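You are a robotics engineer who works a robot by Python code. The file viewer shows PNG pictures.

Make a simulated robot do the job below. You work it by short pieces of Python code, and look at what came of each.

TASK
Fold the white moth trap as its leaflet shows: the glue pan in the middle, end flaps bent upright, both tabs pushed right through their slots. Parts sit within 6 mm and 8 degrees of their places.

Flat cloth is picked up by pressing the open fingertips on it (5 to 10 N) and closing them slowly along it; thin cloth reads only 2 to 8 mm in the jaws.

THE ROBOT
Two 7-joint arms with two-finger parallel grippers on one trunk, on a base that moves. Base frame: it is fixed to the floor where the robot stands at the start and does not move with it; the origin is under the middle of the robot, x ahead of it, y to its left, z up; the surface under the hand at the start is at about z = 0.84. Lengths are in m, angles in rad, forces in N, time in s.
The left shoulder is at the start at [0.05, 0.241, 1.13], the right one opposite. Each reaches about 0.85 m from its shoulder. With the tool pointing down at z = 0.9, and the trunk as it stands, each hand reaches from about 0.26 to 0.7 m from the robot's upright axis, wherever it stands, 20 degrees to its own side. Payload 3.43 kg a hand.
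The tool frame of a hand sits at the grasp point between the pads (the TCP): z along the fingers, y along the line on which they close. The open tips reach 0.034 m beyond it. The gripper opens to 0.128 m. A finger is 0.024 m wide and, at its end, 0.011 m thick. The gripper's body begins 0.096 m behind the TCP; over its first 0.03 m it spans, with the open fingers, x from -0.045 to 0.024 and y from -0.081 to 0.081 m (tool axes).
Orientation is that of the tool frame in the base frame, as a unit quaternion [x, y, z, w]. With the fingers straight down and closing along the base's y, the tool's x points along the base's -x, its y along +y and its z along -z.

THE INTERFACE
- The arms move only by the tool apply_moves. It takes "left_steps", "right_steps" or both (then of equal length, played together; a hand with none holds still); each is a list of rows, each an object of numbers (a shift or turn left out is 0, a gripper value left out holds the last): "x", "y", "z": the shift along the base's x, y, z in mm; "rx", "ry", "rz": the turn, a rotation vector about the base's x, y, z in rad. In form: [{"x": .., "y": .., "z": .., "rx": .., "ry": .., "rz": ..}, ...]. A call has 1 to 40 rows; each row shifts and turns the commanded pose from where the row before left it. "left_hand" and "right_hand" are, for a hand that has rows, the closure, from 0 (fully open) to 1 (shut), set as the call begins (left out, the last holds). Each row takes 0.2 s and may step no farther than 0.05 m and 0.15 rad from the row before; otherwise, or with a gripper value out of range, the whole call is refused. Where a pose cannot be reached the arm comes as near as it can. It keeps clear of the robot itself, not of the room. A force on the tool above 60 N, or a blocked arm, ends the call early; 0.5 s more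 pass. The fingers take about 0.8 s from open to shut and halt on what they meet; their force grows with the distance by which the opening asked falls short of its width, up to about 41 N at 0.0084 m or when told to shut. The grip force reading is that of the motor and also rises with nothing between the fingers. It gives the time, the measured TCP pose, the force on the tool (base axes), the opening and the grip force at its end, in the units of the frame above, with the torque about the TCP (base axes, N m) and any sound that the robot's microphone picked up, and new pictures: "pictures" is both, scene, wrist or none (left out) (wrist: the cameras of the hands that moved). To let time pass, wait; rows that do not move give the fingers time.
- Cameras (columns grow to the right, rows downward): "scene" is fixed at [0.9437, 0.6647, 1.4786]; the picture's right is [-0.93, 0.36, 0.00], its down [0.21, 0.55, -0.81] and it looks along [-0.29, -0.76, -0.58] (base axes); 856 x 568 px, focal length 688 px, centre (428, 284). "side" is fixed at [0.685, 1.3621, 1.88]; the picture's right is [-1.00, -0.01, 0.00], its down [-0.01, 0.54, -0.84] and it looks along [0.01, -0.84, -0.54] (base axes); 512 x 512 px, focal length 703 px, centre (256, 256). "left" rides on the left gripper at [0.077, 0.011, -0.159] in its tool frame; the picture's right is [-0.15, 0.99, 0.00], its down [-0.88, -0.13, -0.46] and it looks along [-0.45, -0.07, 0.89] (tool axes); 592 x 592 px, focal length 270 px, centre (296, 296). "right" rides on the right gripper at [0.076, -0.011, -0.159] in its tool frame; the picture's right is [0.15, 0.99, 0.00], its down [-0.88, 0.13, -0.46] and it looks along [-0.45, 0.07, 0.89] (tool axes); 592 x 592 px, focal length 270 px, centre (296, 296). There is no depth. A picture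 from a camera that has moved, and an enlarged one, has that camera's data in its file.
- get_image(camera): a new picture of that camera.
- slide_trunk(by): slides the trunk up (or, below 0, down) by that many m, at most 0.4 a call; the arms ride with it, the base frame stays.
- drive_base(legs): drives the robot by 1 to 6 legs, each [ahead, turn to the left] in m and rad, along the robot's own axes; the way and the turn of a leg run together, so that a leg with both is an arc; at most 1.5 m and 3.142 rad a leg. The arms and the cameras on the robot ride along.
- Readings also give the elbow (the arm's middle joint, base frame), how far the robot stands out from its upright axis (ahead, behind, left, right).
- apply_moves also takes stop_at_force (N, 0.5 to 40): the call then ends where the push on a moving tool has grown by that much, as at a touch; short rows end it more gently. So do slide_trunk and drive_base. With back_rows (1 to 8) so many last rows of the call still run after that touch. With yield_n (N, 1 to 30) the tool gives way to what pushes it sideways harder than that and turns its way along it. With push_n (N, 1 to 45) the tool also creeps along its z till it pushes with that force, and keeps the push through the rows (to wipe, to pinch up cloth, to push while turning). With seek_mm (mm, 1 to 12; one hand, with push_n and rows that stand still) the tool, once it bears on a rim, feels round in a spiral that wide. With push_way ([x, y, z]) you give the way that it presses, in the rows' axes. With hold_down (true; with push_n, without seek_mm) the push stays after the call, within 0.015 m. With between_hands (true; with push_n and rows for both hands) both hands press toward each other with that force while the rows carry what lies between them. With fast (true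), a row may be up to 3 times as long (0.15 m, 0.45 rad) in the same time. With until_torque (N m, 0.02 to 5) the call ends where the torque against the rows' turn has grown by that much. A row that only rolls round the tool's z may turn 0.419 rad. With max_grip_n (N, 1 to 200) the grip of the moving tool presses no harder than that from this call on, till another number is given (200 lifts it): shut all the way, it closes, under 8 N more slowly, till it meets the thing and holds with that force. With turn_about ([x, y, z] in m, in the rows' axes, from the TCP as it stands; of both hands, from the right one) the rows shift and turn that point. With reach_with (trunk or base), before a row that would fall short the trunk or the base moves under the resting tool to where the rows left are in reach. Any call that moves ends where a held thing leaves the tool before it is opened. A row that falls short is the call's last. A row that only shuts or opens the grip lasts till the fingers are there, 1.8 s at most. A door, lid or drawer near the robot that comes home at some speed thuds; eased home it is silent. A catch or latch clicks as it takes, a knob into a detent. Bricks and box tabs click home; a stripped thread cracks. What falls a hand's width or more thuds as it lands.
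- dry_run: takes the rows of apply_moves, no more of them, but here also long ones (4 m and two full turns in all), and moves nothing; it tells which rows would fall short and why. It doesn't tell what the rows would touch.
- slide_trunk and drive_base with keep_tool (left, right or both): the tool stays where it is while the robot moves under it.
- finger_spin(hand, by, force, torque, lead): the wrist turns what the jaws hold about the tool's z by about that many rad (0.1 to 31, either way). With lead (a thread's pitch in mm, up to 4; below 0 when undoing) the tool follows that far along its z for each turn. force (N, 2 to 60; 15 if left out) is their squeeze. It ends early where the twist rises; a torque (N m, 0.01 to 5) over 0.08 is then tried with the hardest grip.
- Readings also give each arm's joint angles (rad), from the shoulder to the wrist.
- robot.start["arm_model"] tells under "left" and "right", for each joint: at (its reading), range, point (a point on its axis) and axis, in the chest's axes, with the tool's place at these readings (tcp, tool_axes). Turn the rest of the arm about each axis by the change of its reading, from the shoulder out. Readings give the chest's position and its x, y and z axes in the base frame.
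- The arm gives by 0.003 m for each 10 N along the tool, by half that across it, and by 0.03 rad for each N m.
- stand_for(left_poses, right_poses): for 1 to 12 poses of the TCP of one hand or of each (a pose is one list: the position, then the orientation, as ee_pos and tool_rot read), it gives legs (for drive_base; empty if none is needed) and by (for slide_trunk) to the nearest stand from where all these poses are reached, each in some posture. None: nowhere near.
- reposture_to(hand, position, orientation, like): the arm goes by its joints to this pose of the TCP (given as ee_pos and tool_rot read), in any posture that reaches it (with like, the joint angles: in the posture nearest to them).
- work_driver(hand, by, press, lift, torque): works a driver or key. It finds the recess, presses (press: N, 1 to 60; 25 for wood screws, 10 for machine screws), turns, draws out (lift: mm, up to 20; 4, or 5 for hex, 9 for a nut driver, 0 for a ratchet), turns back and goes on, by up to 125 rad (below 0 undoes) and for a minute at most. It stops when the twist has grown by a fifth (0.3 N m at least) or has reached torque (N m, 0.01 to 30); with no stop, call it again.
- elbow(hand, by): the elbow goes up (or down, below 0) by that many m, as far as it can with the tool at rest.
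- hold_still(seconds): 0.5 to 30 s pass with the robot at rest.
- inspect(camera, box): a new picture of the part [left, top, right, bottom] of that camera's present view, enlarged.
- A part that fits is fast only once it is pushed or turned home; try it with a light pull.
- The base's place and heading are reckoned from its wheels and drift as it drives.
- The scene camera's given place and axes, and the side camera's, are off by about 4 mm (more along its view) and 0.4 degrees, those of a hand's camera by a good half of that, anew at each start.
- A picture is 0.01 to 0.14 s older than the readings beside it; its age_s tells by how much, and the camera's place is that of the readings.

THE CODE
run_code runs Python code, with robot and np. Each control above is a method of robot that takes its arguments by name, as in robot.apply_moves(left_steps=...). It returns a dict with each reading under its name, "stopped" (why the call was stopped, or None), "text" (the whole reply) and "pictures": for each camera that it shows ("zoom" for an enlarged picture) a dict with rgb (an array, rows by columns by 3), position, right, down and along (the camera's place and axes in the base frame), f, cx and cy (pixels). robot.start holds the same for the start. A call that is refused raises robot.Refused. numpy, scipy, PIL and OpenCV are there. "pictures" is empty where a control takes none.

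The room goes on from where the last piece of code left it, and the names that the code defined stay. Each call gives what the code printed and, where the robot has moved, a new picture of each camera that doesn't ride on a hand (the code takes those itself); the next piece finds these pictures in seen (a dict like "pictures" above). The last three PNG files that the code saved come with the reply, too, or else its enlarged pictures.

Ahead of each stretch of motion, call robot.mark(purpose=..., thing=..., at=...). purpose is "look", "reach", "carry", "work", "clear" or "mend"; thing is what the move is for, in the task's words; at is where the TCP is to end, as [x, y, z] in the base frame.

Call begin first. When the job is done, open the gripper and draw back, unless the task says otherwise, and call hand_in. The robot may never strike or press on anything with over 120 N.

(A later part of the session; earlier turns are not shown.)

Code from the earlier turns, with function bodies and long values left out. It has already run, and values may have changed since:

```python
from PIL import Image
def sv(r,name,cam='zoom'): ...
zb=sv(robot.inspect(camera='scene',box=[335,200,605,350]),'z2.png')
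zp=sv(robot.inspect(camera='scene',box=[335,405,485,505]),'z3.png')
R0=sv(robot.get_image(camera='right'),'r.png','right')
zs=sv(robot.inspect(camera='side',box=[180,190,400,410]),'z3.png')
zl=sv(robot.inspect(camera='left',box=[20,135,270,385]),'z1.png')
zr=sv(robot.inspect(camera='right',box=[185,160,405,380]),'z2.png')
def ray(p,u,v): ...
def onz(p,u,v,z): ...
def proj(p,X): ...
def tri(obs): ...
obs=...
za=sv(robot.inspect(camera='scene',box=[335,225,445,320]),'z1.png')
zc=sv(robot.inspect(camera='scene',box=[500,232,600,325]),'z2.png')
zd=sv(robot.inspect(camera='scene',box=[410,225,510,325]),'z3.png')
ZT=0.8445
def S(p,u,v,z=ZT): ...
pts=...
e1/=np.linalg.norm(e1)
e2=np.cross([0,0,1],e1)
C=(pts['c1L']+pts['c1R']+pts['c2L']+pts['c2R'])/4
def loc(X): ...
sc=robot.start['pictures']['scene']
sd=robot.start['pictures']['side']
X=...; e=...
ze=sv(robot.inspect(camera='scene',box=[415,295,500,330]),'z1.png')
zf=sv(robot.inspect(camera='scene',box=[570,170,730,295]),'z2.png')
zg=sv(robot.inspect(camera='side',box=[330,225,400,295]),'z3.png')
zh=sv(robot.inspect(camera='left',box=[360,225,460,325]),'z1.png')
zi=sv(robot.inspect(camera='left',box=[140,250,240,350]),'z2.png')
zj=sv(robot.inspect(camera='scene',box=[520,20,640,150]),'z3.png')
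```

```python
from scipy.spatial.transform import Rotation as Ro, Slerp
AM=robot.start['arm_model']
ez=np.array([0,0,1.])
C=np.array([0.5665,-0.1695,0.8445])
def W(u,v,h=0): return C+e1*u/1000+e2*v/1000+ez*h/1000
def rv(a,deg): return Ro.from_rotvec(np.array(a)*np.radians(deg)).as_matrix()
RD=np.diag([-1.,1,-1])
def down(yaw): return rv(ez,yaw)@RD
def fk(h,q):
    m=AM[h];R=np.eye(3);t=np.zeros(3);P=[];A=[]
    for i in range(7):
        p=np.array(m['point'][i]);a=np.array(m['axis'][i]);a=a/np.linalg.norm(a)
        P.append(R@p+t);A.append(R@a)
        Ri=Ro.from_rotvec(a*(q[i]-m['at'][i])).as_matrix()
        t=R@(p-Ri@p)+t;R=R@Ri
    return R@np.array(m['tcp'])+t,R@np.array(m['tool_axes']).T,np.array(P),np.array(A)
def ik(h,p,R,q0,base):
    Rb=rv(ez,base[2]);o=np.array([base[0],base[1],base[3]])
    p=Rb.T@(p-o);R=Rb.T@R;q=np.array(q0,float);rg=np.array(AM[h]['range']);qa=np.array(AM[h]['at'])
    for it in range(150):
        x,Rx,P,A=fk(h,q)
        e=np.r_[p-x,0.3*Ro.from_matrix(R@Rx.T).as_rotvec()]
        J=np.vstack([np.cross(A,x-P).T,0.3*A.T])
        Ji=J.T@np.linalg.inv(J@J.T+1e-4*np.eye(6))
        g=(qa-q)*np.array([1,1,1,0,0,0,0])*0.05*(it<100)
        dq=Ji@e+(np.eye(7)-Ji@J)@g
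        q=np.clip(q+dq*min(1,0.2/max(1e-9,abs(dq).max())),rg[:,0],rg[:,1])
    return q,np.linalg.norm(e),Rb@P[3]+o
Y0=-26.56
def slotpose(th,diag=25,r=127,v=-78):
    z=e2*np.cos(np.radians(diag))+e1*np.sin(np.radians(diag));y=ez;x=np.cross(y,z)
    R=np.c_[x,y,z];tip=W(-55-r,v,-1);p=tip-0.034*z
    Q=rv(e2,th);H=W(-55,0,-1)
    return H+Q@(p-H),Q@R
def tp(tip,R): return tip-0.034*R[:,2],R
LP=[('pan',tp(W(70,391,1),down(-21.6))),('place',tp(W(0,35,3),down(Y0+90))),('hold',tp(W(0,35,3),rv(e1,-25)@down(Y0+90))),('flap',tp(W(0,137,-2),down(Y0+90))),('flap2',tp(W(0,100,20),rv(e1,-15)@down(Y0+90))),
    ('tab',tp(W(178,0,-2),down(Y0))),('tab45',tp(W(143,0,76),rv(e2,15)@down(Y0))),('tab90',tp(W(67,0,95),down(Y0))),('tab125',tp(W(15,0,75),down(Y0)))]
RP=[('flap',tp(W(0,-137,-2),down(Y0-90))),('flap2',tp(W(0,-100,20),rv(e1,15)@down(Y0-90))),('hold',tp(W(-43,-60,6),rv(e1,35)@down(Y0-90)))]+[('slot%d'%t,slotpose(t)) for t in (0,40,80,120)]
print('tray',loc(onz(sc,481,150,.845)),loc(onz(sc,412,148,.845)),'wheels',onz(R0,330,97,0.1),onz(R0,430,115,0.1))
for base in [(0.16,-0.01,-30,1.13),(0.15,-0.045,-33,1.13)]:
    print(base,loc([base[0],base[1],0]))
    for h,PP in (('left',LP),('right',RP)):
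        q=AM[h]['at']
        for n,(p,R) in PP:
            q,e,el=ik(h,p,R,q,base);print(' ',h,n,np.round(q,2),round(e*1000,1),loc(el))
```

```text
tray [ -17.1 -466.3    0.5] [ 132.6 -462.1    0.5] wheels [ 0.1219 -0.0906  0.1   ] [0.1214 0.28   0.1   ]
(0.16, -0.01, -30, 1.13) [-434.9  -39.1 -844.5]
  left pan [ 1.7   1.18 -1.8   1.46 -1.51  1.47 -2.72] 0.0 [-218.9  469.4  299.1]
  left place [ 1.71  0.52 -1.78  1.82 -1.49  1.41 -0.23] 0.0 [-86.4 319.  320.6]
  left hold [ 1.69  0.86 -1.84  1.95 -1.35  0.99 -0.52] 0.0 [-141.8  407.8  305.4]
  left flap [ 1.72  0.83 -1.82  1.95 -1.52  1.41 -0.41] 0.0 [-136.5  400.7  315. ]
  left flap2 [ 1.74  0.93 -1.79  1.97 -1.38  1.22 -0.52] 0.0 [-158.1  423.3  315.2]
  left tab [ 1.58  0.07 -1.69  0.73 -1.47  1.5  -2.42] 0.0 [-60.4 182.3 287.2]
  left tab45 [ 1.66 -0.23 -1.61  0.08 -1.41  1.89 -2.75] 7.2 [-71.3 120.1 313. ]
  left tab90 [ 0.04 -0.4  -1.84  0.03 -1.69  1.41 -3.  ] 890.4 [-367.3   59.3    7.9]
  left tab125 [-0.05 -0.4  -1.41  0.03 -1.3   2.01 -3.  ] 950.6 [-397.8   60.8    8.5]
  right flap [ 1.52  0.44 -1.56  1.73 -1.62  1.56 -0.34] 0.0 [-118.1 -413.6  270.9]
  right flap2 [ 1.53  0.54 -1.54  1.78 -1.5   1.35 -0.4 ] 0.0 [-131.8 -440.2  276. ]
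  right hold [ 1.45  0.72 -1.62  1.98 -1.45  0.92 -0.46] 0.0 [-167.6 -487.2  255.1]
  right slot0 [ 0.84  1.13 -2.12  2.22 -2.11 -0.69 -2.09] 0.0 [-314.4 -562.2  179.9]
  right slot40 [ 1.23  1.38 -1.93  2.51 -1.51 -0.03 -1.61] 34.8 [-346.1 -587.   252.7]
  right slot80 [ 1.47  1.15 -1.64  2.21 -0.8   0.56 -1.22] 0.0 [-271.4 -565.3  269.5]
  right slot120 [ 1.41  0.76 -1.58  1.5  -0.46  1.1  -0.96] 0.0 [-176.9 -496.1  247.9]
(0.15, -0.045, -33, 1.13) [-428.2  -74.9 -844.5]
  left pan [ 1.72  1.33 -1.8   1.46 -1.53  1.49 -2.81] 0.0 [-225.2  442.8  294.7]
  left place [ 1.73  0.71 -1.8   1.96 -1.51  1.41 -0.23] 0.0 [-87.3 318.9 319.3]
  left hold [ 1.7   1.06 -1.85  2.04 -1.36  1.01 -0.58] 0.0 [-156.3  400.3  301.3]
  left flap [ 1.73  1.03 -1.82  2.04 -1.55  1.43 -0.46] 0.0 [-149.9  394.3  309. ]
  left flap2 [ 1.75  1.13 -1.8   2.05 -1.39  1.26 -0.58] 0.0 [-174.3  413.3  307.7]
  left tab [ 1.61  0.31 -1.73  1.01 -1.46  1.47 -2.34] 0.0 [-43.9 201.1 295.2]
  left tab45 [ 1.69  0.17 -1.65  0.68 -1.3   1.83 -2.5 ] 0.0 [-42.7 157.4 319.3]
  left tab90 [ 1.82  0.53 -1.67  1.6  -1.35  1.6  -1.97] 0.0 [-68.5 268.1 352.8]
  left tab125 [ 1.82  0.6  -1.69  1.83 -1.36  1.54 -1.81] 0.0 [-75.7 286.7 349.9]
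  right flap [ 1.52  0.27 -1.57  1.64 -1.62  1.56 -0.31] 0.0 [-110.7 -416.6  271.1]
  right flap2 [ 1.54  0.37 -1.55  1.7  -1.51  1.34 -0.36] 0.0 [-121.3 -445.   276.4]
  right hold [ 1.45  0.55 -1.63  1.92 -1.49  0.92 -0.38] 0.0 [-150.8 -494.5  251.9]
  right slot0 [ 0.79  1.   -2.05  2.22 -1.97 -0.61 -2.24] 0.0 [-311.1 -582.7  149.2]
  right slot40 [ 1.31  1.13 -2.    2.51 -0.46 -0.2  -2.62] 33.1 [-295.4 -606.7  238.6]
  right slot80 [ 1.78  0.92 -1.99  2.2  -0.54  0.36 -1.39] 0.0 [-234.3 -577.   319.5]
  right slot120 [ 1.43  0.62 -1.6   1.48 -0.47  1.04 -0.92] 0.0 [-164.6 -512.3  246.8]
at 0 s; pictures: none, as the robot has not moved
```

```python
for base in [(0.15,-0.045,-33,1.13),(0.145,-0.05,-38,1.13)]:
  print(base,loc([base[0],base[1],0]))
  for dg in (0,10):
    q=AM['right']['at']
    for n,(p,R) in RP[:3]+[('slot%d'%t,slotpose(t,dg)) for t in (0,20,40,60,80,100,120)]:
        q,e,el=ik('right',p,R,q,base);print(' ',dg,n,np.round(q,2),round(e*1000,1),loc(el))
  q=AM['left']['at']
  for n,(p,R) in LP:
        q,e,el=ik('left',p,R,q,base);print('  L',n,np.round(q,2),round(e*1000,1),loc(el))
print('knee',tri([(sc,700,320),(sd,440,370)]),tri([(sc,735,465),(sd,455,440)]))
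```

```text
(0.15, -0.045, -33, 1.13) [-428.2  -74.9 -844.5]
  0 flap [ 1.52  0.27 -1.57  1.64 -1.62  1.56 -0.31] 0.0 [-110.7 -416.6  271.1]
  0 flap2 [ 1.54  0.37 -1.55  1.7  -1.51  1.34 -0.36] 0.0 [-121.3 -445.   276.4]
  0 hold [ 1.45  0.55 -1.63  1.92 -1.49  0.92 -0.38] 0.0 [-150.8 -494.5  251.9]
  0 slot0 [ 1.05  0.93 -2.04  1.99 -2.83 -0.65 -1.17] 0.0 [-264.3 -575.   178.2]
  0 slot20 [ 1.14  0.99 -2.01  2.11 -2.86 -0.59 -0.71] 0.0 [-269.6 -585.9  199.8]
  0 slot40 [ 1.26  1.   -1.99  2.14 -2.86 -0.58 -0.23] 0.0 [-264.2 -589.1  221.2]
  0 slot60 [ 1.35  0.98 -1.96  2.1  -2.86 -0.6   0.25] 0.0 [-251.3 -585.3  237.1]
  0 slot80 [ 1.41  0.91 -1.93  1.98 -2.86 -0.65  0.7 ] 0.0 [-232.2 -574.8  246. ]
  0 slot100 [ 1.43  0.82 -1.91  1.81 -2.86 -0.73  1.11] 0.0 [-209.7 -558.   246.6]
  0 slot120 [ 1.4   0.72 -1.9   1.61 -2.86 -0.83  1.49] 0.0 [-187.3 -536.   238.2]
  10 flap [ 1.52  0.27 -1.57  1.64 -1.62  1.56 -0.31] 0.0 [-110.7 -416.6  271.1]
  10 flap2 [ 1.54  0.37 -1.55  1.7  -1.51  1.34 -0.36] 0.0 [-121.3 -445.   276.4]
  10 hold [ 1.45  0.55 -1.63  1.92 -1.49  0.92 -0.38] 0.0 [-150.8 -494.5  251.9]
  10 slot0 [ 0.95  0.99 -2.03  2.1  -2.54 -0.55 -1.53] 0.0 [-289.1 -583.8  169.9]
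  10 slot20 [ 1.11  1.06 -2.04  2.26 -2.54 -0.4  -1.08] 0.0 [-291.2 -597.   203.6]
  10 slot40 [ 1.27  1.09 -1.99  2.32 -2.75 -0.31 -0.34] 0.0 [-286.  -601.6  231. ]
  10 slot60 [ 1.52  1.03 -2.05  2.26 -2.86 -0.36  0.32] 0.0 [-260.1 -593.9  267.6]
  10 slot80 [ 1.68  0.91 -2.11  2.09 -2.86 -0.5   0.8 ] 0.0 [-228.9 -575.3  297.4]
  10 slot100 [ 1.7   0.78 -2.12  1.85 -2.86 -0.68  1.22] 0.0 [-197.4 -549.8  305.1]
  10 slot120 [ 1.63  0.64 -2.1   1.57 -2.86 -0.88  1.58] 0.0 [-167.2 -519.2  290.9]
  L pan [ 1.72  1.33 -1.8   1.46 -1.53  1.49 -2.81] 0.0 [-225.2  442.8  294.7]
  L place [ 1.73  0.71 -1.8   1.96 -1.51  1.41 -0.23] 0.0 [-87.3 318.9 319.3]
  L hold [ 1.7   1.06 -1.85  2.04 -1.36  1.01 -0.58] 0.0 [-156.3  400.3  301.3]
  L flap [ 1.73  1.03 -1.82  2.04 -1.55  1.43 -0.46] 0.0 [-149.9  394.3  309. ]
  L flap2 [ 1.75  1.13 -1.8   2.05 -1.39  1.26 -0.58] 0.0 [-174.3  413.3  307.7]
  L tab [ 1.61  0.31 -1.73  1.01 -1.46  1.47 -2.34] 0.0 [-43.9 201.1 295.2]
  L tab45 [ 1.69  0.17 -1.65  0.68 -1.3   1.83 -2.5 ] 0.0 [-42.7 157.4 319.3]
  L tab90 [ 1.82  0.53 -1.67  1.6  -1.35  1.6  -1.97] 0.0 [-68.5 268.1 352.8]
  L tab125 [ 1.82  0.6  -1.69  1.83 -1.36  1.54 -1.81] 0.0 [-75.7 286.7 349.9]
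(0.145, -0.05, -38, 1.13) [-430.5  -81.6 -844.5]
  0 flap [ 1.52  0.13 -1.57  1.52 -1.62  1.56 -0.38] 0.0 [-129.6 -408.4  270.7]
  0 flap2 [ 1.54  0.22 -1.55  1.58 -1.5   1.35 -0.42] 0.0 [-138.5 -436.8  276.1]
  0 hold [ 1.45  0.41 -1.62  1.82 -1.45  0.94 -0.45] 0.0 [-165.8 -488.5  249.7]
  0 slot0 [ 1.09  0.81 -2.04  1.94 -2.86 -0.65 -1.09] 0.0 [-278.1 -574.4  172. ]
  0 slot20 [ 1.19  0.85 -2.03  2.04 -2.86 -0.6  -0.65] 0.0 [-278.9 -584.5  196. ]
  0 slot40 [ 1.29  0.86 -1.99  2.07 -2.86 -0.59 -0.18] 0.0 [-272.5 -587.2  217.5]
  0 slot60 [ 1.37  0.83 -1.95  2.02 -2.86 -0.61  0.29] 0.0 [-259.1 -582.5  234. ]
  0 slot80 [ 1.42  0.76 -1.93  1.9  -2.86 -0.67  0.74] 0.0 [-240.1 -570.6  243.5]
  0 slot100 [ 1.43  0.67 -1.91  1.72 -2.86 -0.76  1.14] 0.0 [-218.2 -552.   244.3]
  0 slot120 [ 1.41  0.56 -1.91  1.51 -2.86 -0.87  1.52] 0.0 [-196.6 -527.5  235.6]
  10 flap [ 1.52  0.13 -1.57  1.52 -1.62  1.56 -0.38] 0.0 [-129.6 -408.4  270.7]
  10 flap2 [ 1.54  0.22 -1.55  1.58 -1.5   1.35 -0.42] 0.0 [-138.5 -436.8  276.1]
  10 hold [ 1.45  0.41 -1.62  1.82 -1.45  0.94 -0.45] 0.0 [-165.8 -488.5  249.7]
  10 slot0 [ 0.97  0.89 -2.    2.05 -2.63 -0.52 -1.4 ] 0.0 [-309.8 -585.2  159.1]
  10 slot20 [ 1.13  0.94 -2.01  2.21 -2.61 -0.38 -0.95] 0.0 [-305.4 -597.7  194.3]
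  10 slot40 [ 1.31  0.94 -1.98  2.25 -2.78 -0.31 -0.26] 0.0 [-293.2 -600.8  226.6]
  10 slot60 [ 1.52  0.87 -2.02  2.18 -2.86 -0.37  0.36] 0.0 [-266.4 -591.6  266. ]
  10 slot80 [ 1.65  0.76 -2.07  2.   -2.86 -0.53  0.84] 0.0 [-236.7 -571.3  295.6]
  10 slot100 [ 1.67  0.63 -2.08  1.75 -2.86 -0.72  1.25] 0.0 [-206.5 -543.7  302.2]
  10 slot120 [ 1.61  0.48 -2.08  1.46 -2.86 -0.92  1.61] 0.0 [-177.8 -510.2  286.4]
  L pan [ 1.73  1.48 -1.79  1.5  -1.55  1.51 -2.84] 0.0 [-226.7  436.5  288.7]
  L place [ 1.74  0.87 -1.81  2.05 -1.53  1.42 -0.2 ] 0.0 [-80.  321.5 316.2]
  L hold [ 1.7   1.23 -1.85  2.11 -1.38  1.03 -0.57] 0.0 [-157.5  400.6  296. ]
  L flap [ 1.74  1.2  -1.82  2.12 -1.57  1.46 -0.46] 0.0 [-150.3  395.1  302.3]
  L flap2 [ 1.75  1.3  -1.79  2.11 -1.41  1.29 -0.59] 0.0 [-176.5  412.5  299.8]
  L tab [ 1.63  0.49 -1.75  1.16 -1.46  1.46 -2.28] 0.0 [-31.1 213.8 299.5]
  L tab45 [ 1.7   0.38 -1.67  0.89 -1.27  1.81 -2.41] 0.0 [-27.3 180.4 322.9]
  L tab90 [ 1.83  0.68 -1.67  1.7  -1.36  1.61 -1.93] 0.0 [-58.  273.  349.4]
  L tab125 [ 1.83  0.74 -1.69  1.92 -1.37  1.56 -1.78] 0.0 [-65.4 289.7 345.4]
knee (array([0.2478, 0.0578, 0.7647]), [46.3, 46.3]) (array([0.2076, 0.1545, 0.571 ]), [6.5, 6.5])
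at 0 s; pictures: none, as the robot has not moved
```

```python
for u,v,hd,zc_ in [(-460,-55,-45,1.13),(-470,-50,-48,1.13),(-470,-50,-48,1.07)]:
  b=W(u,v);base=(b[0],b[1],hd,zc_);print(np.round(base,3))
  q=AM['right']['at']
  for n,(p,R) in RP[:3]+[('slot%d'%t,slotpose(t,0)) for t in (0,30,60,90,120)]:
        q,e,el=ik('right',p,R,q,base);print('  R',n,np.round(q,2),round(e*1000,1),loc(el))
  q=AM['left']['at']
  for n,(p,R) in LP:
        q,e,el=ik('left',p,R,q,base);print('  L',n,np.round(q,2),round(e*1000,1),loc(el))
```

```text
[  0.13   -0.013 -45.      1.13 ]
  R flap [ 1.51 -0.02 -1.55  1.27 -1.63  1.58 -0.61] 0.0 [-187.3 -372.3  267.8]
  R flap2 [ 1.53  0.07 -1.53  1.32 -1.46  1.39 -0.65] 0.0 [-194.8 -398.9  273.2]
  R hold [ 1.44  0.27 -1.59  1.58 -1.32  1.02 -0.69] 0.0 [-222.8 -455.1  246.3]
  R slot0 [ 0.05  0.27 -0.42  1.75 -1.32  1.44 -3.  ] 9.5 [-480.6 -382.   -13.9]
  R slot30 [ 0.96  0.77 -1.57  1.86 -0.27  0.76 -3.  ] 0.0 [-368.  -551.8  150.3]
  R slot60 [ 1.25  0.69 -1.74  1.79 -0.01  0.77 -2.53] 0.0 [-321.7 -548.4  204. ]
  R slot90 [ 1.3   0.56 -1.69  1.55 -0.01  0.89 -1.92] 0.0 [-285.9 -521.9  209. ]
  R slot120 [ 1.25  0.36 -1.63  1.18 -0.06  1.07 -1.35] 0.0 [-250.8 -475.8  191.9]
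  L pan [ 1.74  1.59 -1.78  1.53 -1.57  1.53 -2.8 ] 0.0 [-225.   448.   283.6]
  L place [ 1.73  0.94 -1.81  2.02 -1.53  1.43 -0.19] 0.0 [-74.8 323.4 313.1]
  L hold [ 1.7   1.31 -1.85  2.1  -1.4   1.04 -0.53] 0.0 [-149.4  406.   293. ]
  L flap [ 1.74  1.28 -1.82  2.1  -1.58  1.47 -0.43] 0.0 [-142.2  400.1  298.5]
  L flap2 [ 1.75  1.38 -1.79  2.11 -1.42  1.3  -0.55] 0.0 [-167.9  418.8  295.5]
  L tab [ 1.63  0.57 -1.75  1.12 -1.46  1.46 -2.28] 0.0 [-31.  214.  298.2]
  L tab45 [ 1.7   0.45 -1.67  0.84 -1.28  1.81 -2.41] 0.0 [-28.4 178.8 320.7]
  L tab90 [ 1.83  0.76 -1.68  1.66 -1.38  1.63 -1.92] 0.0 [-54.4 274.3 344.6]
  L tab125 [ 1.83  0.82 -1.7   1.89 -1.39  1.57 -1.76] 0.0 [-61.  290.9 340.4]
[  0.124  -0.004 -48.      1.13 ]
  R flap [ 1.51 -0.11 -1.54  1.14 -1.64  1.58 -0.7 ] 0.0 [-207.7 -354.5  266.9]
  R flap2 [ 1.52 -0.02 -1.52  1.2  -1.46  1.41 -0.74] 0.0 [-214.  -381.   272.3]
  R hold [ 1.44  0.19 -1.58  1.47 -1.28  1.05 -0.78] 0.0 [-241.3 -440.3  244.7]
  R slot0 [ 0.13  0.23 -0.46  1.67 -1.32  1.48 -3.  ] 10.1 [-481.6 -372.1  -13.3]
  R slot30 [ 1.02  0.69 -1.61  1.78 -0.24  0.81 -3.  ] 0.0 [-377.8 -540.1  153.6]
  R slot60 [ 1.26  0.61 -1.72  1.69 -0.03  0.84 -2.49] 0.0 [-336.  -534.5  200.5]
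  R slot90 [ 1.29  0.46 -1.67  1.43 -0.04  0.96 -1.88] 0.0 [-299.5 -504.6  204.4]
  R slot120 [ 1.25  0.25 -1.59  1.02 -0.11  1.15 -1.32] 0.0 [-263.  -451.   187.3]
  L pan [ 1.75  1.65 -1.78  1.53 -1.58  1.54 -2.8 ] 0.0 [-225.3  446.7  280.7]
  L place [ 1.74  1.   -1.81  2.03 -1.54  1.44 -0.19] 0.0 [-74.9 323.6 310.9]
  L hold [ 1.7   1.37 -1.85  2.1  -1.4   1.05 -0.54] 0.0 [-150.5  405.8  290.7]
  L flap [ 1.74  1.34 -1.82  2.11 -1.58  1.48 -0.43] 0.0 [-143.   400.   295.6]
  L flap2 [ 1.76  1.44 -1.78  2.11 -1.43  1.31 -0.55] 0.0 [-168.8  418.4  292.3]
  L tab [ 1.63  0.63 -1.75  1.13 -1.46  1.46 -2.28] 0.0 [-30.5 214.5 298.3]
  L tab45 [ 1.7   0.51 -1.67  0.85 -1.28  1.82 -2.41] 0.0 [-27.6 179.8 320.3]
  L tab90 [ 1.83  0.82 -1.68  1.67 -1.39  1.64 -1.92] 0.0 [-53.7 274.4 341.8]
  L tab125 [ 1.83  0.88 -1.7   1.9  -1.39  1.58 -1.76] 0.0 [-60.3 291.  337.3]
[  0.124  -0.004 -48.      1.07 ]
  R flap [ 1.62 -0.11 -1.49  1.13 -1.56  1.66 -0.7 ] 0.0 [-207.3 -353.2  241.3]
  R flap2 [ 1.63 -0.03 -1.47  1.18 -1.38  1.49 -0.73] 0.0 [-213.7 -378.5  245.8]
  R hold [ 1.54  0.19 -1.53  1.49 -1.21  1.13 -0.73] 0.0 [-239.5 -442.3  217.4]
  R slot0 [ 0.39  0.54 -0.82  1.83 -0.98  1.11 -3.  ] 0.3 [-455.5 -471.4  -22.3]
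  R slot30 [ 1.21  0.73 -1.67  1.9  -0.12  0.75 -2.96] 0.0 [-370.1 -554.8  137.5]
  R slot60 [ 1.37  0.65 -1.68  1.79 -0.02  0.79 -2.37] 0.0 [-337.9 -544.3  170.6]
  R slot90 [ 1.39  0.49 -1.63  1.52 -0.04  0.92 -1.76] 0.0 [-300.7 -514.8  173.7]
  R slot120 [ 1.35  0.3  -1.58  1.14 -0.09  1.1  -1.22] 0.0 [-263.4 -466.8  158. ]
  L pan [ 1.85  1.64 -1.68  1.52 -1.6   1.73 -2.8 ] 0.0 [-221.9  445.4  223.2]
  L place [ 1.82  1.01 -1.72  2.01 -1.42  1.58 -0.2 ] 0.0 [-78.3 325.2 268.4]
  L hold [ 1.8   1.38 -1.74  2.11 -1.3   1.21 -0.5 ] 0.0 [-153.4  407.5  239.9]
  L flap [ 1.83  1.34 -1.71  2.1  -1.46  1.64 -0.43] 0.0 [-144.   400.   246.2]
  L flap2 [ 1.85  1.43 -1.68  2.09 -1.32  1.47 -0.53] 0.0 [-166.9  416.7  241. ]
  L tab [ 1.72  0.62 -1.7   1.12 -1.44  1.58 -2.28] 0.0 [-32.4 214.7 261.7]
  L tab45 [ 1.79  0.47 -1.63  0.77 -1.29  1.94 -2.42] 0.0 [-30.8 168.5 285.5]
  L tab90 [ 1.91  0.79 -1.61  1.6  -1.32  1.77 -1.93] 0.0 [-55.6 267.3 302.2]
  L tab125 [ 1.91  0.86 -1.62  1.84 -1.3   1.71 -1.77] 0.0 [-62.6 286.5 297. ]
at 0 s; pictures: none, as the robot has not moved
```

```python
def slotpose(th,diag=15,r=127,v=-78):
    z=e2*np.cos(np.radians(diag))+e1*np.sin(np.radians(diag));y=-ez;x=np.cross(y,z)
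    R=np.c_[x,y,z];tip=W(-55-r,v,-1);p=tip-0.034*z
    Q=rv(e2,th);H=W(-55,0,-1)
    return H+Q@(p-H),Q@R
def interp(a,b,n):
    s=Slerp([0,1],Ro.from_matrix([a[1],b[1]]))
    return [(a[0]+(b[0]-a[0])*t,s(t).as_matrix()) for t in np.linspace(0,1,n+1)[1:]]
for u,v,hd,zc_ in [(-460,-55,-45,1.13),(-455,-65,-42,1.13)]:
  b=W(u,v);base=(b[0],b[1],hd,zc_);print(np.round(base,3))
  q=AM['right']['at']
  for n,(p,R) in RP[:3]+[('via',x) for x in interp(RP[2][1],slotpose(0),4)]+[('slot%d'%t,slotpose(t)) for t in (15,30,45,60,90,120)]:
        q,e,el=ik('right',p,R,q,base);print('  R',n,np.round(q,2),round(e*1000,1),loc(el))
zk=sv(robot.inspect(camera='scene',box=[580,0,780,200]),'z1.png')
zm=sv(robot.inspect(camera='side',box=[300,120,430,250]),'z2.png')
```

```text
[  0.13   -0.013 -45.      1.13 ]
  R flap [ 1.51 -0.02 -1.55  1.27 -1.63  1.58 -0.61] 0.0 [-187.3 -372.3  267.8]
  R flap2 [ 1.53  0.07 -1.53  1.32 -1.46  1.39 -0.65] 0.0 [-194.8 -398.9  273.2]
  R hold [ 1.44  0.27 -1.59  1.58 -1.32  1.02 -0.69] 0.0 [-222.8 -455.1  246.3]
  R via [ 1.36  0.42 -1.64  1.64 -1.01  0.88 -0.62] 0.0 [-252.9 -491.7  223.1]
  R via [ 1.25  0.57 -1.72  1.74 -0.67  0.72 -0.64] 0.0 [-293.1 -524.3  197.9]
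  R via [ 1.12  0.71 -1.81  1.85 -0.22  0.57 -0.82] 0.0 [-339.1 -547.9  174.1]
  R via [ 0.98  0.82 -1.93  1.96  0.38  0.54 -1.2 ] 0.0 [-382.8 -560.5  154.5]
  R slot15 [ 1.14  0.86 -1.96  2.09  0.4   0.41 -0.85] 0.0 [-376.3 -572.   187.4]
  R slot30 [ 1.28  0.86 -1.95  2.15  0.26  0.34 -0.33] 0.0 [-366.  -576.5  216.7]
  R slot45 [ 1.4   0.83 -1.91  2.13  0.01  0.35  0.31] 0.0 [-350.5 -574.2  241.3]
  R slot60 [ 1.44  0.78 -1.81  2.03 -0.24  0.46  0.92] 0.0 [-333.6 -566.1  249.2]
  R slot90 [ 1.42  0.58 -1.66  1.64 -0.35  0.8   1.61] 0.0 [-283.2 -528.7  244.4]
  R slot120 [ 1.34  0.28 -1.56  1.06 -0.35  1.21  2.03] 0.0 [-229.4 -456.2  217.3]
[  0.13   -0.024 -42.      1.13 ]
  R flap [ 1.51  0.04 -1.55  1.34 -1.63  1.57 -0.53] 0.0 [-169.9 -385.2  268.5]
  R flap2 [ 1.53  0.13 -1.53  1.4  -1.47  1.38 -0.58] 0.0 [-177.7 -412.4  273.9]
  R hold [ 1.45  0.32 -1.6   1.65 -1.36  0.99 -0.62] 0.0 [-205.4 -467.2  247.4]
  R via [ 1.36  0.48 -1.65  1.72 -1.05  0.83 -0.56] 0.0 [-236.2 -504.8  224.8]
  R via [ 1.25  0.63 -1.73  1.81 -0.7   0.65 -0.61] 0.0 [-276.4 -537.3  200.1]
  R via [ 1.11  0.76 -1.82  1.91 -0.19  0.51 -0.86] 0.0 [-322.  -560.   175.3]
  R via [ 0.96  0.86 -1.94  2.01  0.49  0.51 -1.34] 0.0 [-362.6 -570.9  154.9]
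  R slot15 [ 1.12  0.9  -1.98  2.14  0.54  0.38 -1.03] 0.0 [-355.9 -582.1  187.7]
  R slot30 [ 1.27  0.91 -1.98  2.21  0.42  0.29 -0.51] 0.0 [-345.9 -586.8  217.5]
  R slot45 [ 1.42  0.88 -1.96  2.19  0.16  0.29  0.15] 0.0 [-329.6 -584.6  246.5]
  R slot60 [ 1.47  0.83 -1.87  2.1  -0.15  0.38  0.84] 0.0 [-314.  -577.3  257.9]
  R slot90 [ 1.44  0.65 -1.68  1.73 -0.34  0.73  1.61] 0.0 [-268.7 -543.7  249.3]
  R slot120 [ 1.35  0.37 -1.58  1.19 -0.34  1.12  2.04] 0.0 [-218.  -478.8  220.2]
at 0 s; pictures: z1.png, z2.png
```

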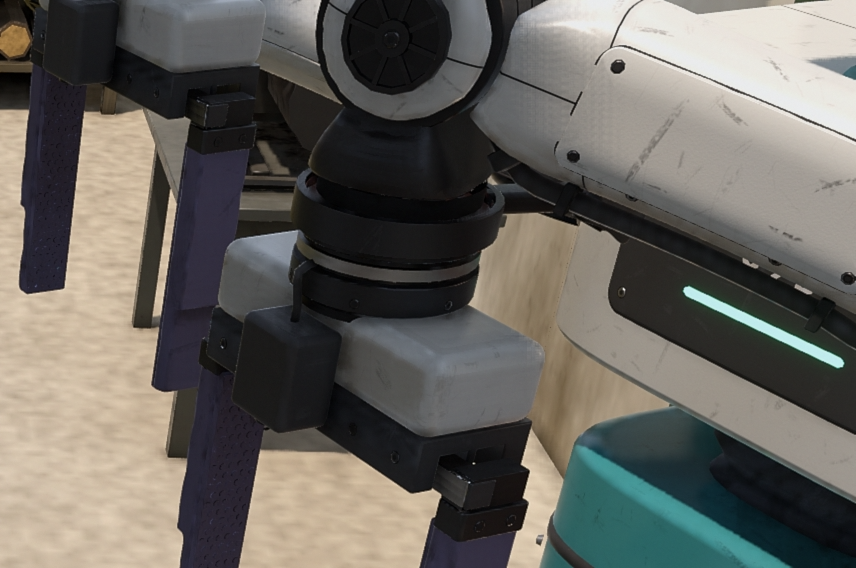

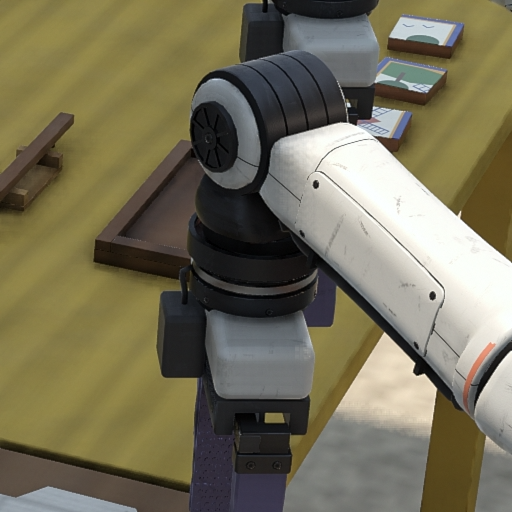

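```python
zn=sv(robot.inspect(camera='right',box=[140,220,240,320]),'z1.png')
zo=sv(robot.inspect(camera='right',box=[350,250,450,350]),'z2.png')
def pose(r,h): return np.array(r[h+'_ee_pos']),Ro.from_quat(r[h+'_tool_rot']).as_matrix()
for h,zz in (('left',(zi,zh)),('right',(zn,zo))):
    p,R=pose(robot.start,h)
    for s,z_ in zip((-1,1),zz):
        print(h,s,[proj(z_,p+R@[x,s*0.064,0.034]) for x in (0.012,-0.012)])
p,R=pose(robot.start,'left')
print('scene L',[proj(zf,p+R@[x,y,0.034]) for y in (-0.064,0.064,0.075) for x in (0.012,-0.012)])
print('side L',[proj(zg,p+R@[x,y,0.034]) for y in (-0.064,0.075) for x in (0.012,-0.012)])
p,R=pose(robot.start,'right')
print('scene R',[proj(zj,p+R@[x,y,0.034]) for y in (-0.064,0.064) for x in (0.012,-0.012)])
```

```text
left -1 [array([405.8855, 111.0943]), array([457.7319, 275.3051])]
left 1 [array([107.4895, 116.0941]), array([109.4637, 294.5365])]
right -1 [array([424.172 , 143.8612]), array([422.9435, 323.4609])]
right 1 [array([193.0433, 111.3018]), array([140.8953, 276.6133])]
scene L [array([235.4579, 229.0892]), array([160.0364, 245.1262]), array([528.8745, 478.5614]), array([446.5101, 498.9913]), array([557.6128, 502.9957]), array([474.601 , 523.8846])]
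side L [array([222.0139, 199.9555]), array([142.4997, 199.4739]), array([279.8812, 468.4114]), array([193.9091, 467.8651])]
scene R [array([297.1618, 359.007 ]), array([237.4134, 367.9426]), array([491.1111, 494.3928]), array([426.7593, 505.1973])]
at 0 s; pictures: z1.png, z2.png
```

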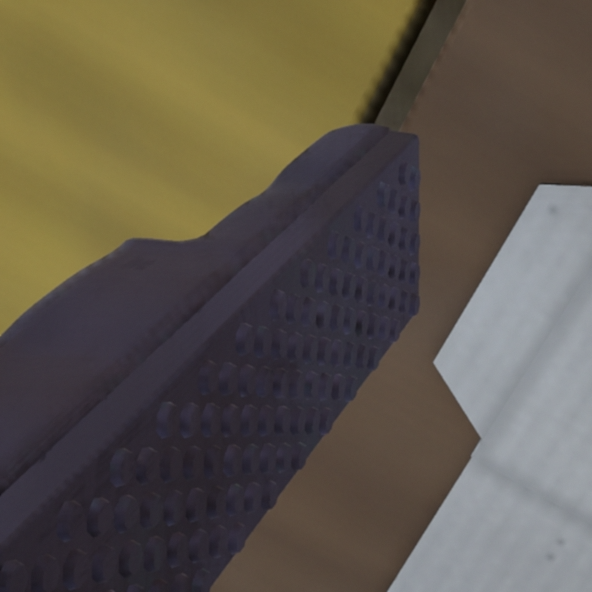

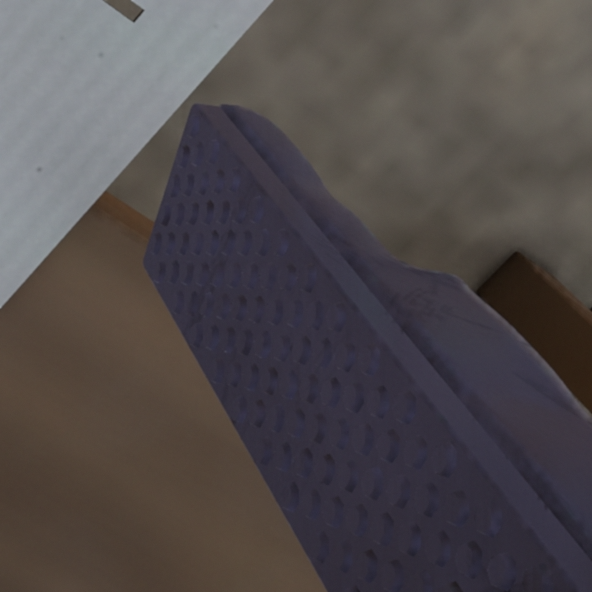

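```python
from scipy.optimize import least_squares
def corr(p,c):
    A=np.c_[p['right'],p['down'],p['along']]
    U,_,Vt=np.linalg.svd(A);A=U@Vt
    B=A@Ro.from_rotvec(c[3:]).as_matrix()
    q=dict(p);q['position']=np.array(p['position'])+A@c[:3];q['right'],q['down'],q['along']=B.T;return q
camof={id(x):n for n,xs in dict(scene=[zb,za,zc,zd,zf,zj,zp,sc],side=[zs,zg,sd],left=[zl,zi,zh],right=[zr,zn,zo]).items() for x in xs}
MB=dict(slotR=(-193,-100),slotL=(-193,100),hole=(-181,0),tabR=(163,-100),tabL=(163,100),flR1=(33,-124.3),flR2=(-33,-124.3),flL1=(33,124.3),flL2=(-33,124.3))
pl,Rl=pose(robot.start,'left');pr,Rr=pose(robot.start,'right');hw=0.0117
FO=[(zi,pl+Rl@[hw,-.064,.034],404,108),(zi,pl+Rl@[-hw,-.064,.034],453,268),(zh,pl+Rl@[hw,.064,.034],104,111),(zh,pl+Rl@[-hw,.064,.034],105,285),
    (zn,pr+Rr@[hw,-.064,.034],418,134),(zn,pr+Rr@[-hw,-.064,.034],419,311),(zo,pr+Rr@[hw,.064,.034],193,104),(zo,pr+Rr@[-hw,.064,.034],143,264),
    (zf,pl+Rl@[hw,-.064,.034],245,228),(zf,pl+Rl@[-hw,-.064,.034],171,243),(zf,pl+Rl@[-hw,.064,.034],461.5,501),
    (zj,pr+Rr@[hw,-.064,.034],305,356),(zj,pr+Rr@[-hw,-.064,.034],247,365),(zj,pr+Rr@[-hw,.064,.034],440,506),
    (zg,pl+Rl@[-hw,-.064,.034],134,189),(zg,pl+Rl@[0,.074,.034],229,457)]
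names=['scene','side','left','right']
def res(x):
    cs={n:x[6*i:6*i+6] for i,n in enumerate(names)};c=x[24:27];a=x[27];s=x[28]
    r=[]
    for n in names:
        sg=np.array([.003,.003,.006,.005,.005,.005]) if n in('scene','side') else np.array([.0015,.0015,.003,.003,.003,.003])
        r+=list(cs[n]/sg)
    def add(p,X,u,v,sg):
        q=corr(p,cs[camof[id(p)]]);d=np.linalg.norm(X-q['position'])
        r.extend((proj(q,X)-[u,v])*d/p['f']/sg)
    for k,o in obs.items():
        X=c+rv(ez,a)@np.r_[MB[k],0]*s/1000
        for p,u,v in o: add(p,X,u,v,0.0008 if p is zs else 0.0004)
    for p,X,u,v in FO: add(p,X,u,v,0.0002 if camof[id(p)] in('left','right') else 0.0006)
    r.append((s-1)/0.003)
    return np.array(r)
so=least_squares(res,np.r_[np.zeros(24),C,Y0,1],x_scale=np.r_[np.ones(27)*.003,.2,.003])
CS={n:so.x[6*i:6*i+6] for i,n in enumerate(names)};print(CS,so.x[24:],so.cost,len(so.fun))
zpc=corr(zp,CS['scene']);zsc=corr(zs,CS['side'])
for nm,o in dict(a=[(zpc,94,158),(zsc,45,333)],b=[(zpc,761,163),(zsc,176,366)],c=[(zpc,772,374),(zsc,155,401)],d=[(zpc,66,369),(zsc,19.5,366)],top=[(zpc,422,211),(zsc,97,353)]).items(): print(nm,*tri(o))
robot.mark(purpose='reach',thing='glue pan',at=[0.80,0.15,0.88])
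r=robot.drive_base(legs=[[0.09,0],[0.045,-0.785]]);print(r['text'])
```

```text
{'scene': array([ 0.    ,  0.    ,  0.0073, -0.0002, -0.001 , -0.0041]), 'side': array([-0.0005,  0.0007, -0.0004, -0.0012,  0.0019,  0.0027]), 'left': array([ 0.0004,  0.0008, -0.0001, -0.0003,  0.0004,  0.0002]), 'right': array([ 0.0006,  0.001 ,  0.0008, -0.0015, -0.0014,  0.0001])} [  0.5666  -0.1712   0.8433 -26.1363   0.9941] 30.623116865060663 121
a [0.8257 0.1008 0.8481] [1.1, 1.1]
b [0.6958 0.154  0.8512] [0.8, 0.8]
c [0.7153 0.2044 0.8508] [0.3, 0.3]
d [0.8463 0.1539 0.8505] [0.9, 0.9]
top [0.7713 0.1549 0.8678] [0.8, 0.8]
time_s: 3.2
left_ee_pos: [0.5545, -0.2719, 1.0749]
left_tool_rot: [0.382, 0.924, 0.0, -0.001]
left_wrist_force: [-0.1, -0.2, 0.5]
left_ft_torque: [0.02, 0.0, 0.02]
left_grip_width: 0.1281
left_grasp_force: 0.0
left_joint angles: [1.963, 0.452, -1.564, 1.456, -1.236, 1.785, -2.1]
left_elbow: [0.6099, 0.0176, 1.2426]
right_ee_pos: [0.3009, -0.4228, 1.1148]
right_tool_rot: [0.382, 0.924, 0.0, 0.0]
right_wrist_force: [0.1, 0.3, 0.1]
right_ft_torque: [-0.04, -0.02, 0.01]
right_grip_width: 0.1279
right_grasp_force: 0.1
right_joint angles: [1.885, 0.654, -1.258, 1.737, -1.208, 2.009, -1.936]
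right_elbow: [0.0503, -0.5168, 1.2149]
trunk travel left (down, up): [-0.302, 0.099]
robot x, y, heading: [0.1338, -0.0181, -0.783]
stands out: [0.526, 0.28, 0.42, 0.483]
chest position: [0.1328, -0.0162, 1.1287]
chest axes: [[0.7087, -0.7055, 0.0], [0.7055, 0.7087, -0.0002], [0.0002, 0.0002, 1.0]]
at 3 s; pictures: scene, side
```

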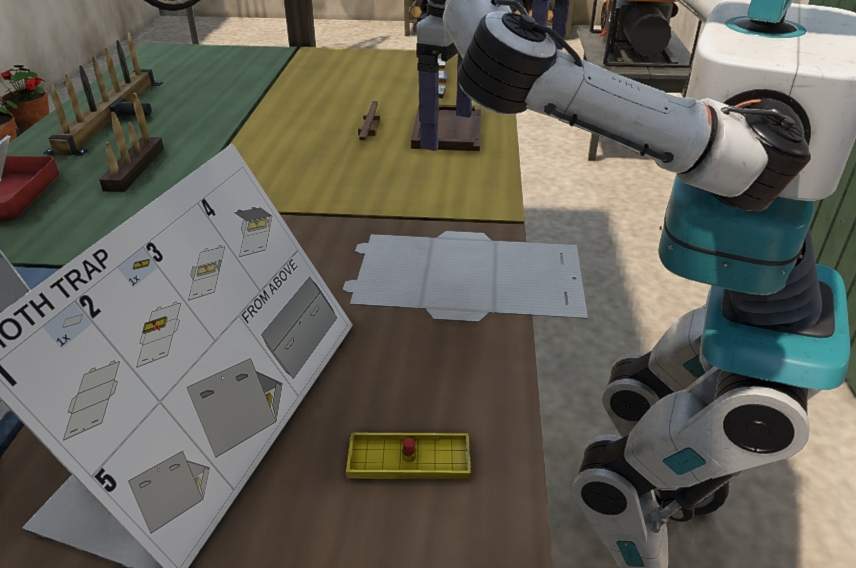

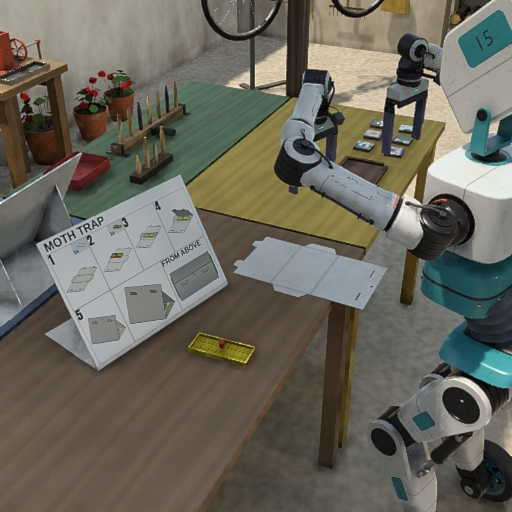

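```python
r1=r
L1=robot.get_image(camera='left')['pictures']['left'];R1=robot.get_image(camera='right')['pictures']['right']
def boxfor(p,X,m=12):
    uv=proj(p,np.array(X));h,w=p['rgb'].shape[:2]
    return [int(max(0,uv[:,0].min()-m)),int(max(0,uv[:,1].min()-m)),int(min(w,uv[:,0].max()+m)),int(min(h,uv[:,1].max()+m))]
Xs=[W(*MB[k]) for k in ('slotR','slotL','flR1','flL1')]
zl1=sv(robot.inspect(camera='left',box=boxfor(L1,Xs)),'z1.png')
zr1=sv(robot.inspect(camera='right',box=boxfor(R1,Xs)),'z2.png')
zs1=sv(robot.inspect(camera='scene',box=[400,70,500,165]),'z3.png')
p,R=pose(r,'left')
print([proj(zs1,p+R@[x,y,0.034]) for y in (-0.064,0.064,0.075) for x in (0.012,-0.012)])
for k in MB: print(k,proj(zl1,W(*MB[k])),proj(zr1,W(*MB[k])))
```

```text
[array([531.4222, 295.8355]), array([449.9076, 282.197 ]), array([345.5663, 478.9861]), array([257.9965, 462.6961]), array([327.9784, 496.3179]), array([239.8485, 479.765 ])]
slotR [27.295  56.4798] [228.9653 124.6544]
slotL [ 402.3669 -220.2867] [684.2807  36.2651]
hole [212.3688 -39.1261] [445.5302 111.3913]
tabR [306.0126 617.415 ] [171.6506 726.0746]
tabL [572.1074 500.8747] [482.5742 683.9226]
flR1 [196.8323 478.3287] [146.919  560.3746]
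flR2 [147.0751 384.2065] [154.0975 456.4059]
flL1 [568.0247 287.4039] [584.0939 493.7572]
flL2 [542.3243 161.1671] [622.425  380.2537]
at 3 s; pictures: z1.png, z2.png, z3.png
```

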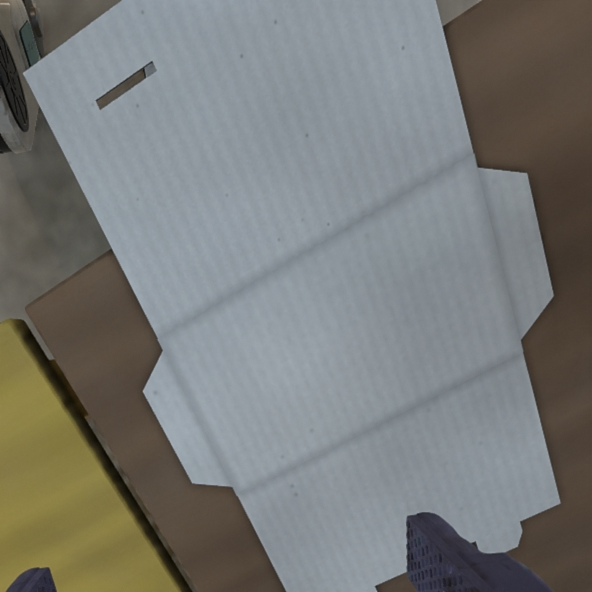

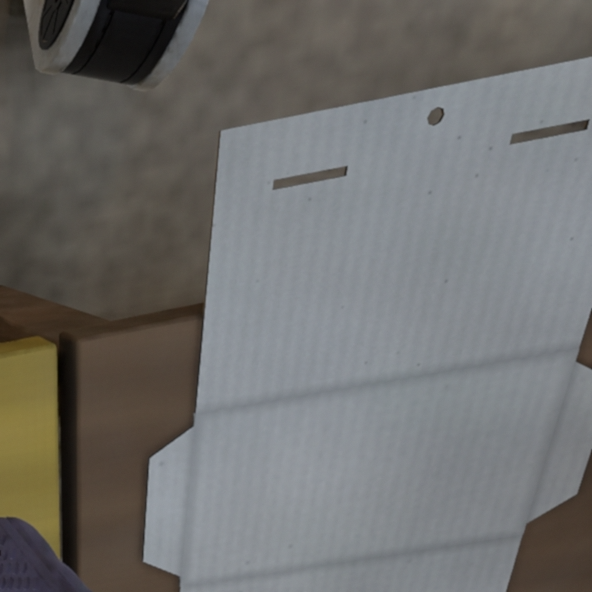

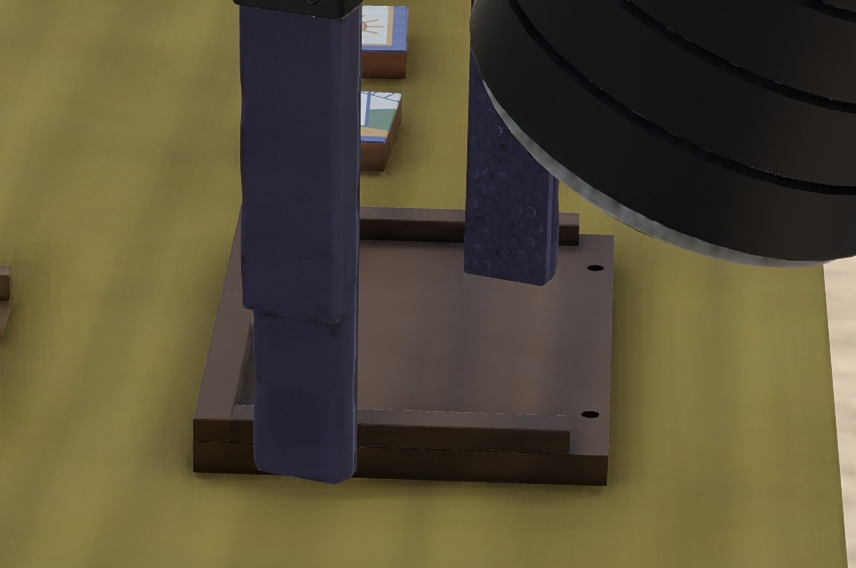

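```python
O2=[('left',zl1,dict(slotR=(23.5,73),flR1=(191.5,483),flR2=(143,391),flL1=(554,294.5),flL2=(527.5,173),tabL=(560.5,502.5))),
    ('right',zr1,dict(slotR=(220.5,130),hole=(435.5,116),flR1=(143.5,561.5),flR2=(149.5,459)))]
p1,Rr1=pose(r1,'left')
FO2=[(zs1,p1+Rr1@[hw,-.064,.034],546,285),(zs1,p1+Rr1@[-hw,-.064,.034],464,272)]
PO=[((1,-1,1),[(zp,94,158),(zs,45,333)]),((-1,-1,1),[(zp,761,163),(zs,176,366)]),((-1,1,1),[(zp,772,374),(zs,155,401)]),((1,1,1),[(zp,66,369),(zs,19.5,366)]),((1,1,0),[(zp,69,416)]),((-1,1,0),[(zp,770,421)])]
piv=np.array([0.134,-0.018,0])
def T(X,d): return piv+rv(ez,d[3])@(X-piv)+d[:3]
def res2(x):
    r=list(res(x[:29]));cs={n:x[6*i:6*i+6] for i,n in enumerate(names)};c=x[24:27];a=x[27];s=x[28];d=x[29:33];pn=x[33:39];nz=x[39:51]
    def add(q,X,u,v,sg):
        r.extend((proj(q,X)-[u,v])*np.linalg.norm(X-q['position'])/q['f']/sg)
    for j,(n,p,dd) in enumerate(O2):
        for k,(u,v) in dd.items(): add(corr(p,cs[n]+nz[6*j:6*j+6]),T(c+rv(ez,a)@np.r_[MB[k],0]*s/1000,d),u,v,0.0004)
    for p,X,u,v in FO2: add(corr(p,cs['scene']),piv+rv(ez,-d[3])@(X-d[:3]-piv),u,v,0.0007)
    for sgn,oo in PO:
        X=np.array([pn[0],pn[1],c[2]-0.0017])+rv(ez,pn[2])@(np.array(sgn)*pn[3:6])
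        for p,u,v in oo: add(corr(p,cs[camof[id(p)]]),X,u,v,0.0008 if p is zs else 0.0003)
    r+=list(nz/np.tile([.0005]*3+[.001]*3,2));r.append(d[2]/0.0005)
    return np.array(r)
x0=np.r_[so.x,0,0,0,0,0.772,0.157,-21.6,0.07,0.0275,0.014,np.zeros(12)]
s2=least_squares(res2,x0,x_scale='jac');x=s2.x
CS={n:x[6*i:6*i+6] for i,n in enumerate(names)};DD=x[29:33];print(CS,x[24:29],DD,x[33:39],s2.cost,len(s2.fun))
C=T(x[24:27],DD);Y0=x[27]+DD[3];e1=rv(ez,Y0)@[1,0,0];e2=np.cross(ez,e1)
PAN=T(np.array([x[33],x[34],C[2]-0.0017]),DD);PY=x[35]+DD[3]
print(C,Y0,PAN,PY)
def fix(p,n):
    q=corr(p,CS[n])
    if n in('scene','side'):
        q['position']=T(q['position'],DD)
        for k in('right','down','along'): q[k]=rv(ez,DD[3])@q[k]
    return q
```

```text
{'scene': array([ 0.0003,  0.0001,  0.0067, -0.0006, -0.0013, -0.0048]), 'side': array([-0.0004, -0.0022,  0.0004, -0.0026,  0.0019,  0.0064]), 'left': array([ 0.0002,  0.0009, -0.0003,  0.0001,  0.0012,  0.001 ]), 'right': array([ 0.0009,  0.0013,  0.001 ,  0.0001, -0.0028, -0.    ])} [  0.5666  -0.1716   0.8425 -26.1464   0.9951] [ 0.0009 -0.0012 -0.0008 -0.1871] [  0.7716   0.1572 -21.2181   0.0697   0.0274   0.014 ] 51.88147120154198 178
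[ 0.567  -0.1742  0.8417] -26.333458610580987 [0.7731 0.1539 0.8392] -21.40514616397786
at 3 s; pictures: none, as the robot has not moved
```

```python
from scipy.interpolate import CubicSpline, PchipInterpolator
LAST=r1
def rows_from(poses,start):
    out=[];p0,R0=start
    for p,R in poses:
        d=(p-p0)*1000;w=Ro.from_matrix(R@R0.T).as_rotvec()
        out.append(dict(x=float(d[0]),y=float(d[1]),z=float(d[2]),rx=float(w[0]),ry=float(w[1]),rz=float(w[2])));p0,R0=p,R
    return out
def smooth(way,n=None,vmax=0.04,wmax=0.125):
    P=np.array([w[0] for w in way]);Rs=Ro.from_matrix([w[1] for w in way])
    d=[max(np.linalg.norm(P[i+1]-P[i])/vmax,(Rs[i+1]*Rs[i].inv()).magnitude()/wmax,1e-3) for i in range(len(P)-1)]
    s=np.r_[0,np.cumsum(d)]
    if n is None: n=int(np.ceil(s[-1]))+3
    w=np.minimum(1,np.minimum(np.arange(1,n+1),np.arange(n,0,-1))/3.);t=np.minimum(np.cumsum(w)/w.sum()*s[-1],s[-1])
    f=PchipInterpolator(s,P);g=Slerp(s,Rs)
    return [(f(k),g(k).as_matrix()) for k in t]
def plan(h,way,**k):
    st=pose(LAST,h);return rows_from(smooth([st]+way,**k),st)
def lv(F): return np.round([np.dot(F,e1),np.dot(F,e2),F[2]],2)
def rep(r,hs=('left','right')):
    print('t',r['time_s'],'stopped:',r['stopped'],[l for l in r['text'].split('\n') if any(w in l.lower() for w in('sound','heard','click','mean','short','push','hold'))])
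    for h in hs:
        p,R=pose(r,h);print(' ',h,'tip',loc(p+0.034*R[:,2]),'F',lv(r[h+'_wrist_force']),'T',lv(r[h+'_ft_torque']),'w',r[h+'_grip_width'],r[h+'_grasp_force'],'zax',np.round([R[:,2]@e1,R[:,2]@e2,R[2,2]],3),'q',r[h+'_joint angles'])
def mv(**k):
    global LAST
    LAST=robot.apply_moves(**k);rep(LAST);return LAST
def pic(cam,name,box=None):
    p=robot.get_image(camera=cam)['pictures'][cam] if box is None else robot.inspect(camera=cam,box=[int(b) for b in box])['pictures']['zoom']
    if name: Image.fromarray(p['rgb']).save(name)
    return fix(p,cam)
pa=rv(ez,PY)@[1,0,0]
G=PAN+0.040*pa;G[2]=0.8400+0.003+0.034
robot.mark(purpose='reach',thing='glue pan',at=G.tolist())
rows=plan('left',[(W(45,250,180),down(-28)),(G+[0,0,0.045],down(PY))])
print(len(rows),robot.dry_run(left_steps=rows)['text'])
```

```text
17 every row is in reach
at 3 s; pictures: scene, side
```

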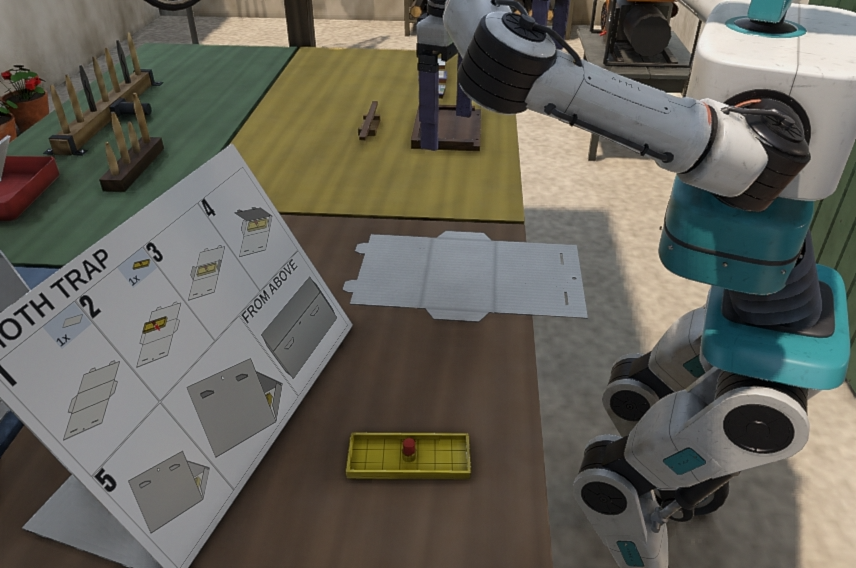

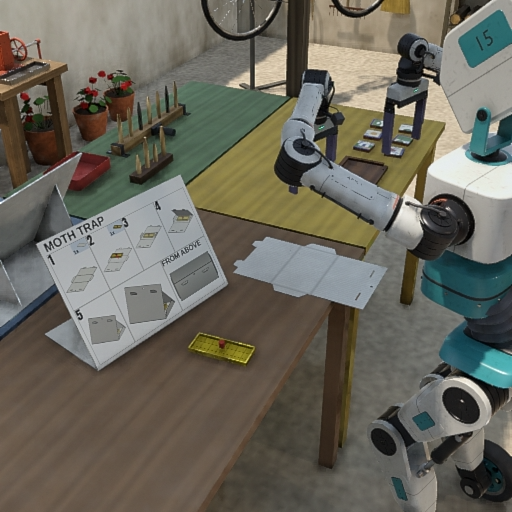

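```python
import cv2
r=mv(left_steps=rows,left_hand=0.34)
def overlay(p,polys,name,sc_=1,col=(255,0,0)):
    im=cv2.resize(p['rgb'],None,fx=sc_,fy=sc_,interpolation=cv2.INTER_CUBIC).copy()
    for P in polys:
        uv=(proj(p,np.array(P))*sc_-0.5)
        for a in uv: cv2.circle(im,tuple(int(round(k*16)) for k in a),3*16,col,1,cv2.LINE_AA,4)
    Image.fromarray(im).save(name)
def panpts(c,yaw,h=0.014): return [c+rv(ez,yaw)@[a*0.07,b*0.0275,h] for a,b in((1,1),(1,-1),(-1,-1),(-1,1))]
L2=pic('left',None);z=pic('left',None,boxfor(L2,panpts(PAN,PY),25));overlay(z,[panpts(PAN,PY)],'z1.png');print(proj(z,np.array(panpts(PAN,PY))),z['f'])
```

```text
t 7.1 stopped: None []
  left tip [ 79.7 389.7  46.2] F [ 1.08  0.76 -0.1 ] T [-0.01 -0.03  0.01] w 0.0842 0.0 zax [ 0.  0. -1.] q [1.717, 1.559, -1.635, 1.499, -1.576, 1.656, -2.793]
  right tip [-128.4 -341.4  239. ] F [0.76 0.71 0.2 ] T [0.01 0.   0.01] w 0.1279 0.1 zax [ 0.002  0.    -1.   ] q [1.885, 0.654, -1.258, 1.737, -1.208, 2.009, -1.936]
[[415.788  511.6519]
 [272.4133 531.2676]
 [179.6956  96.9747]
 [369.8543  62.3168]] 659.8
at 7 s; pictures: scene, side, z1.png
```

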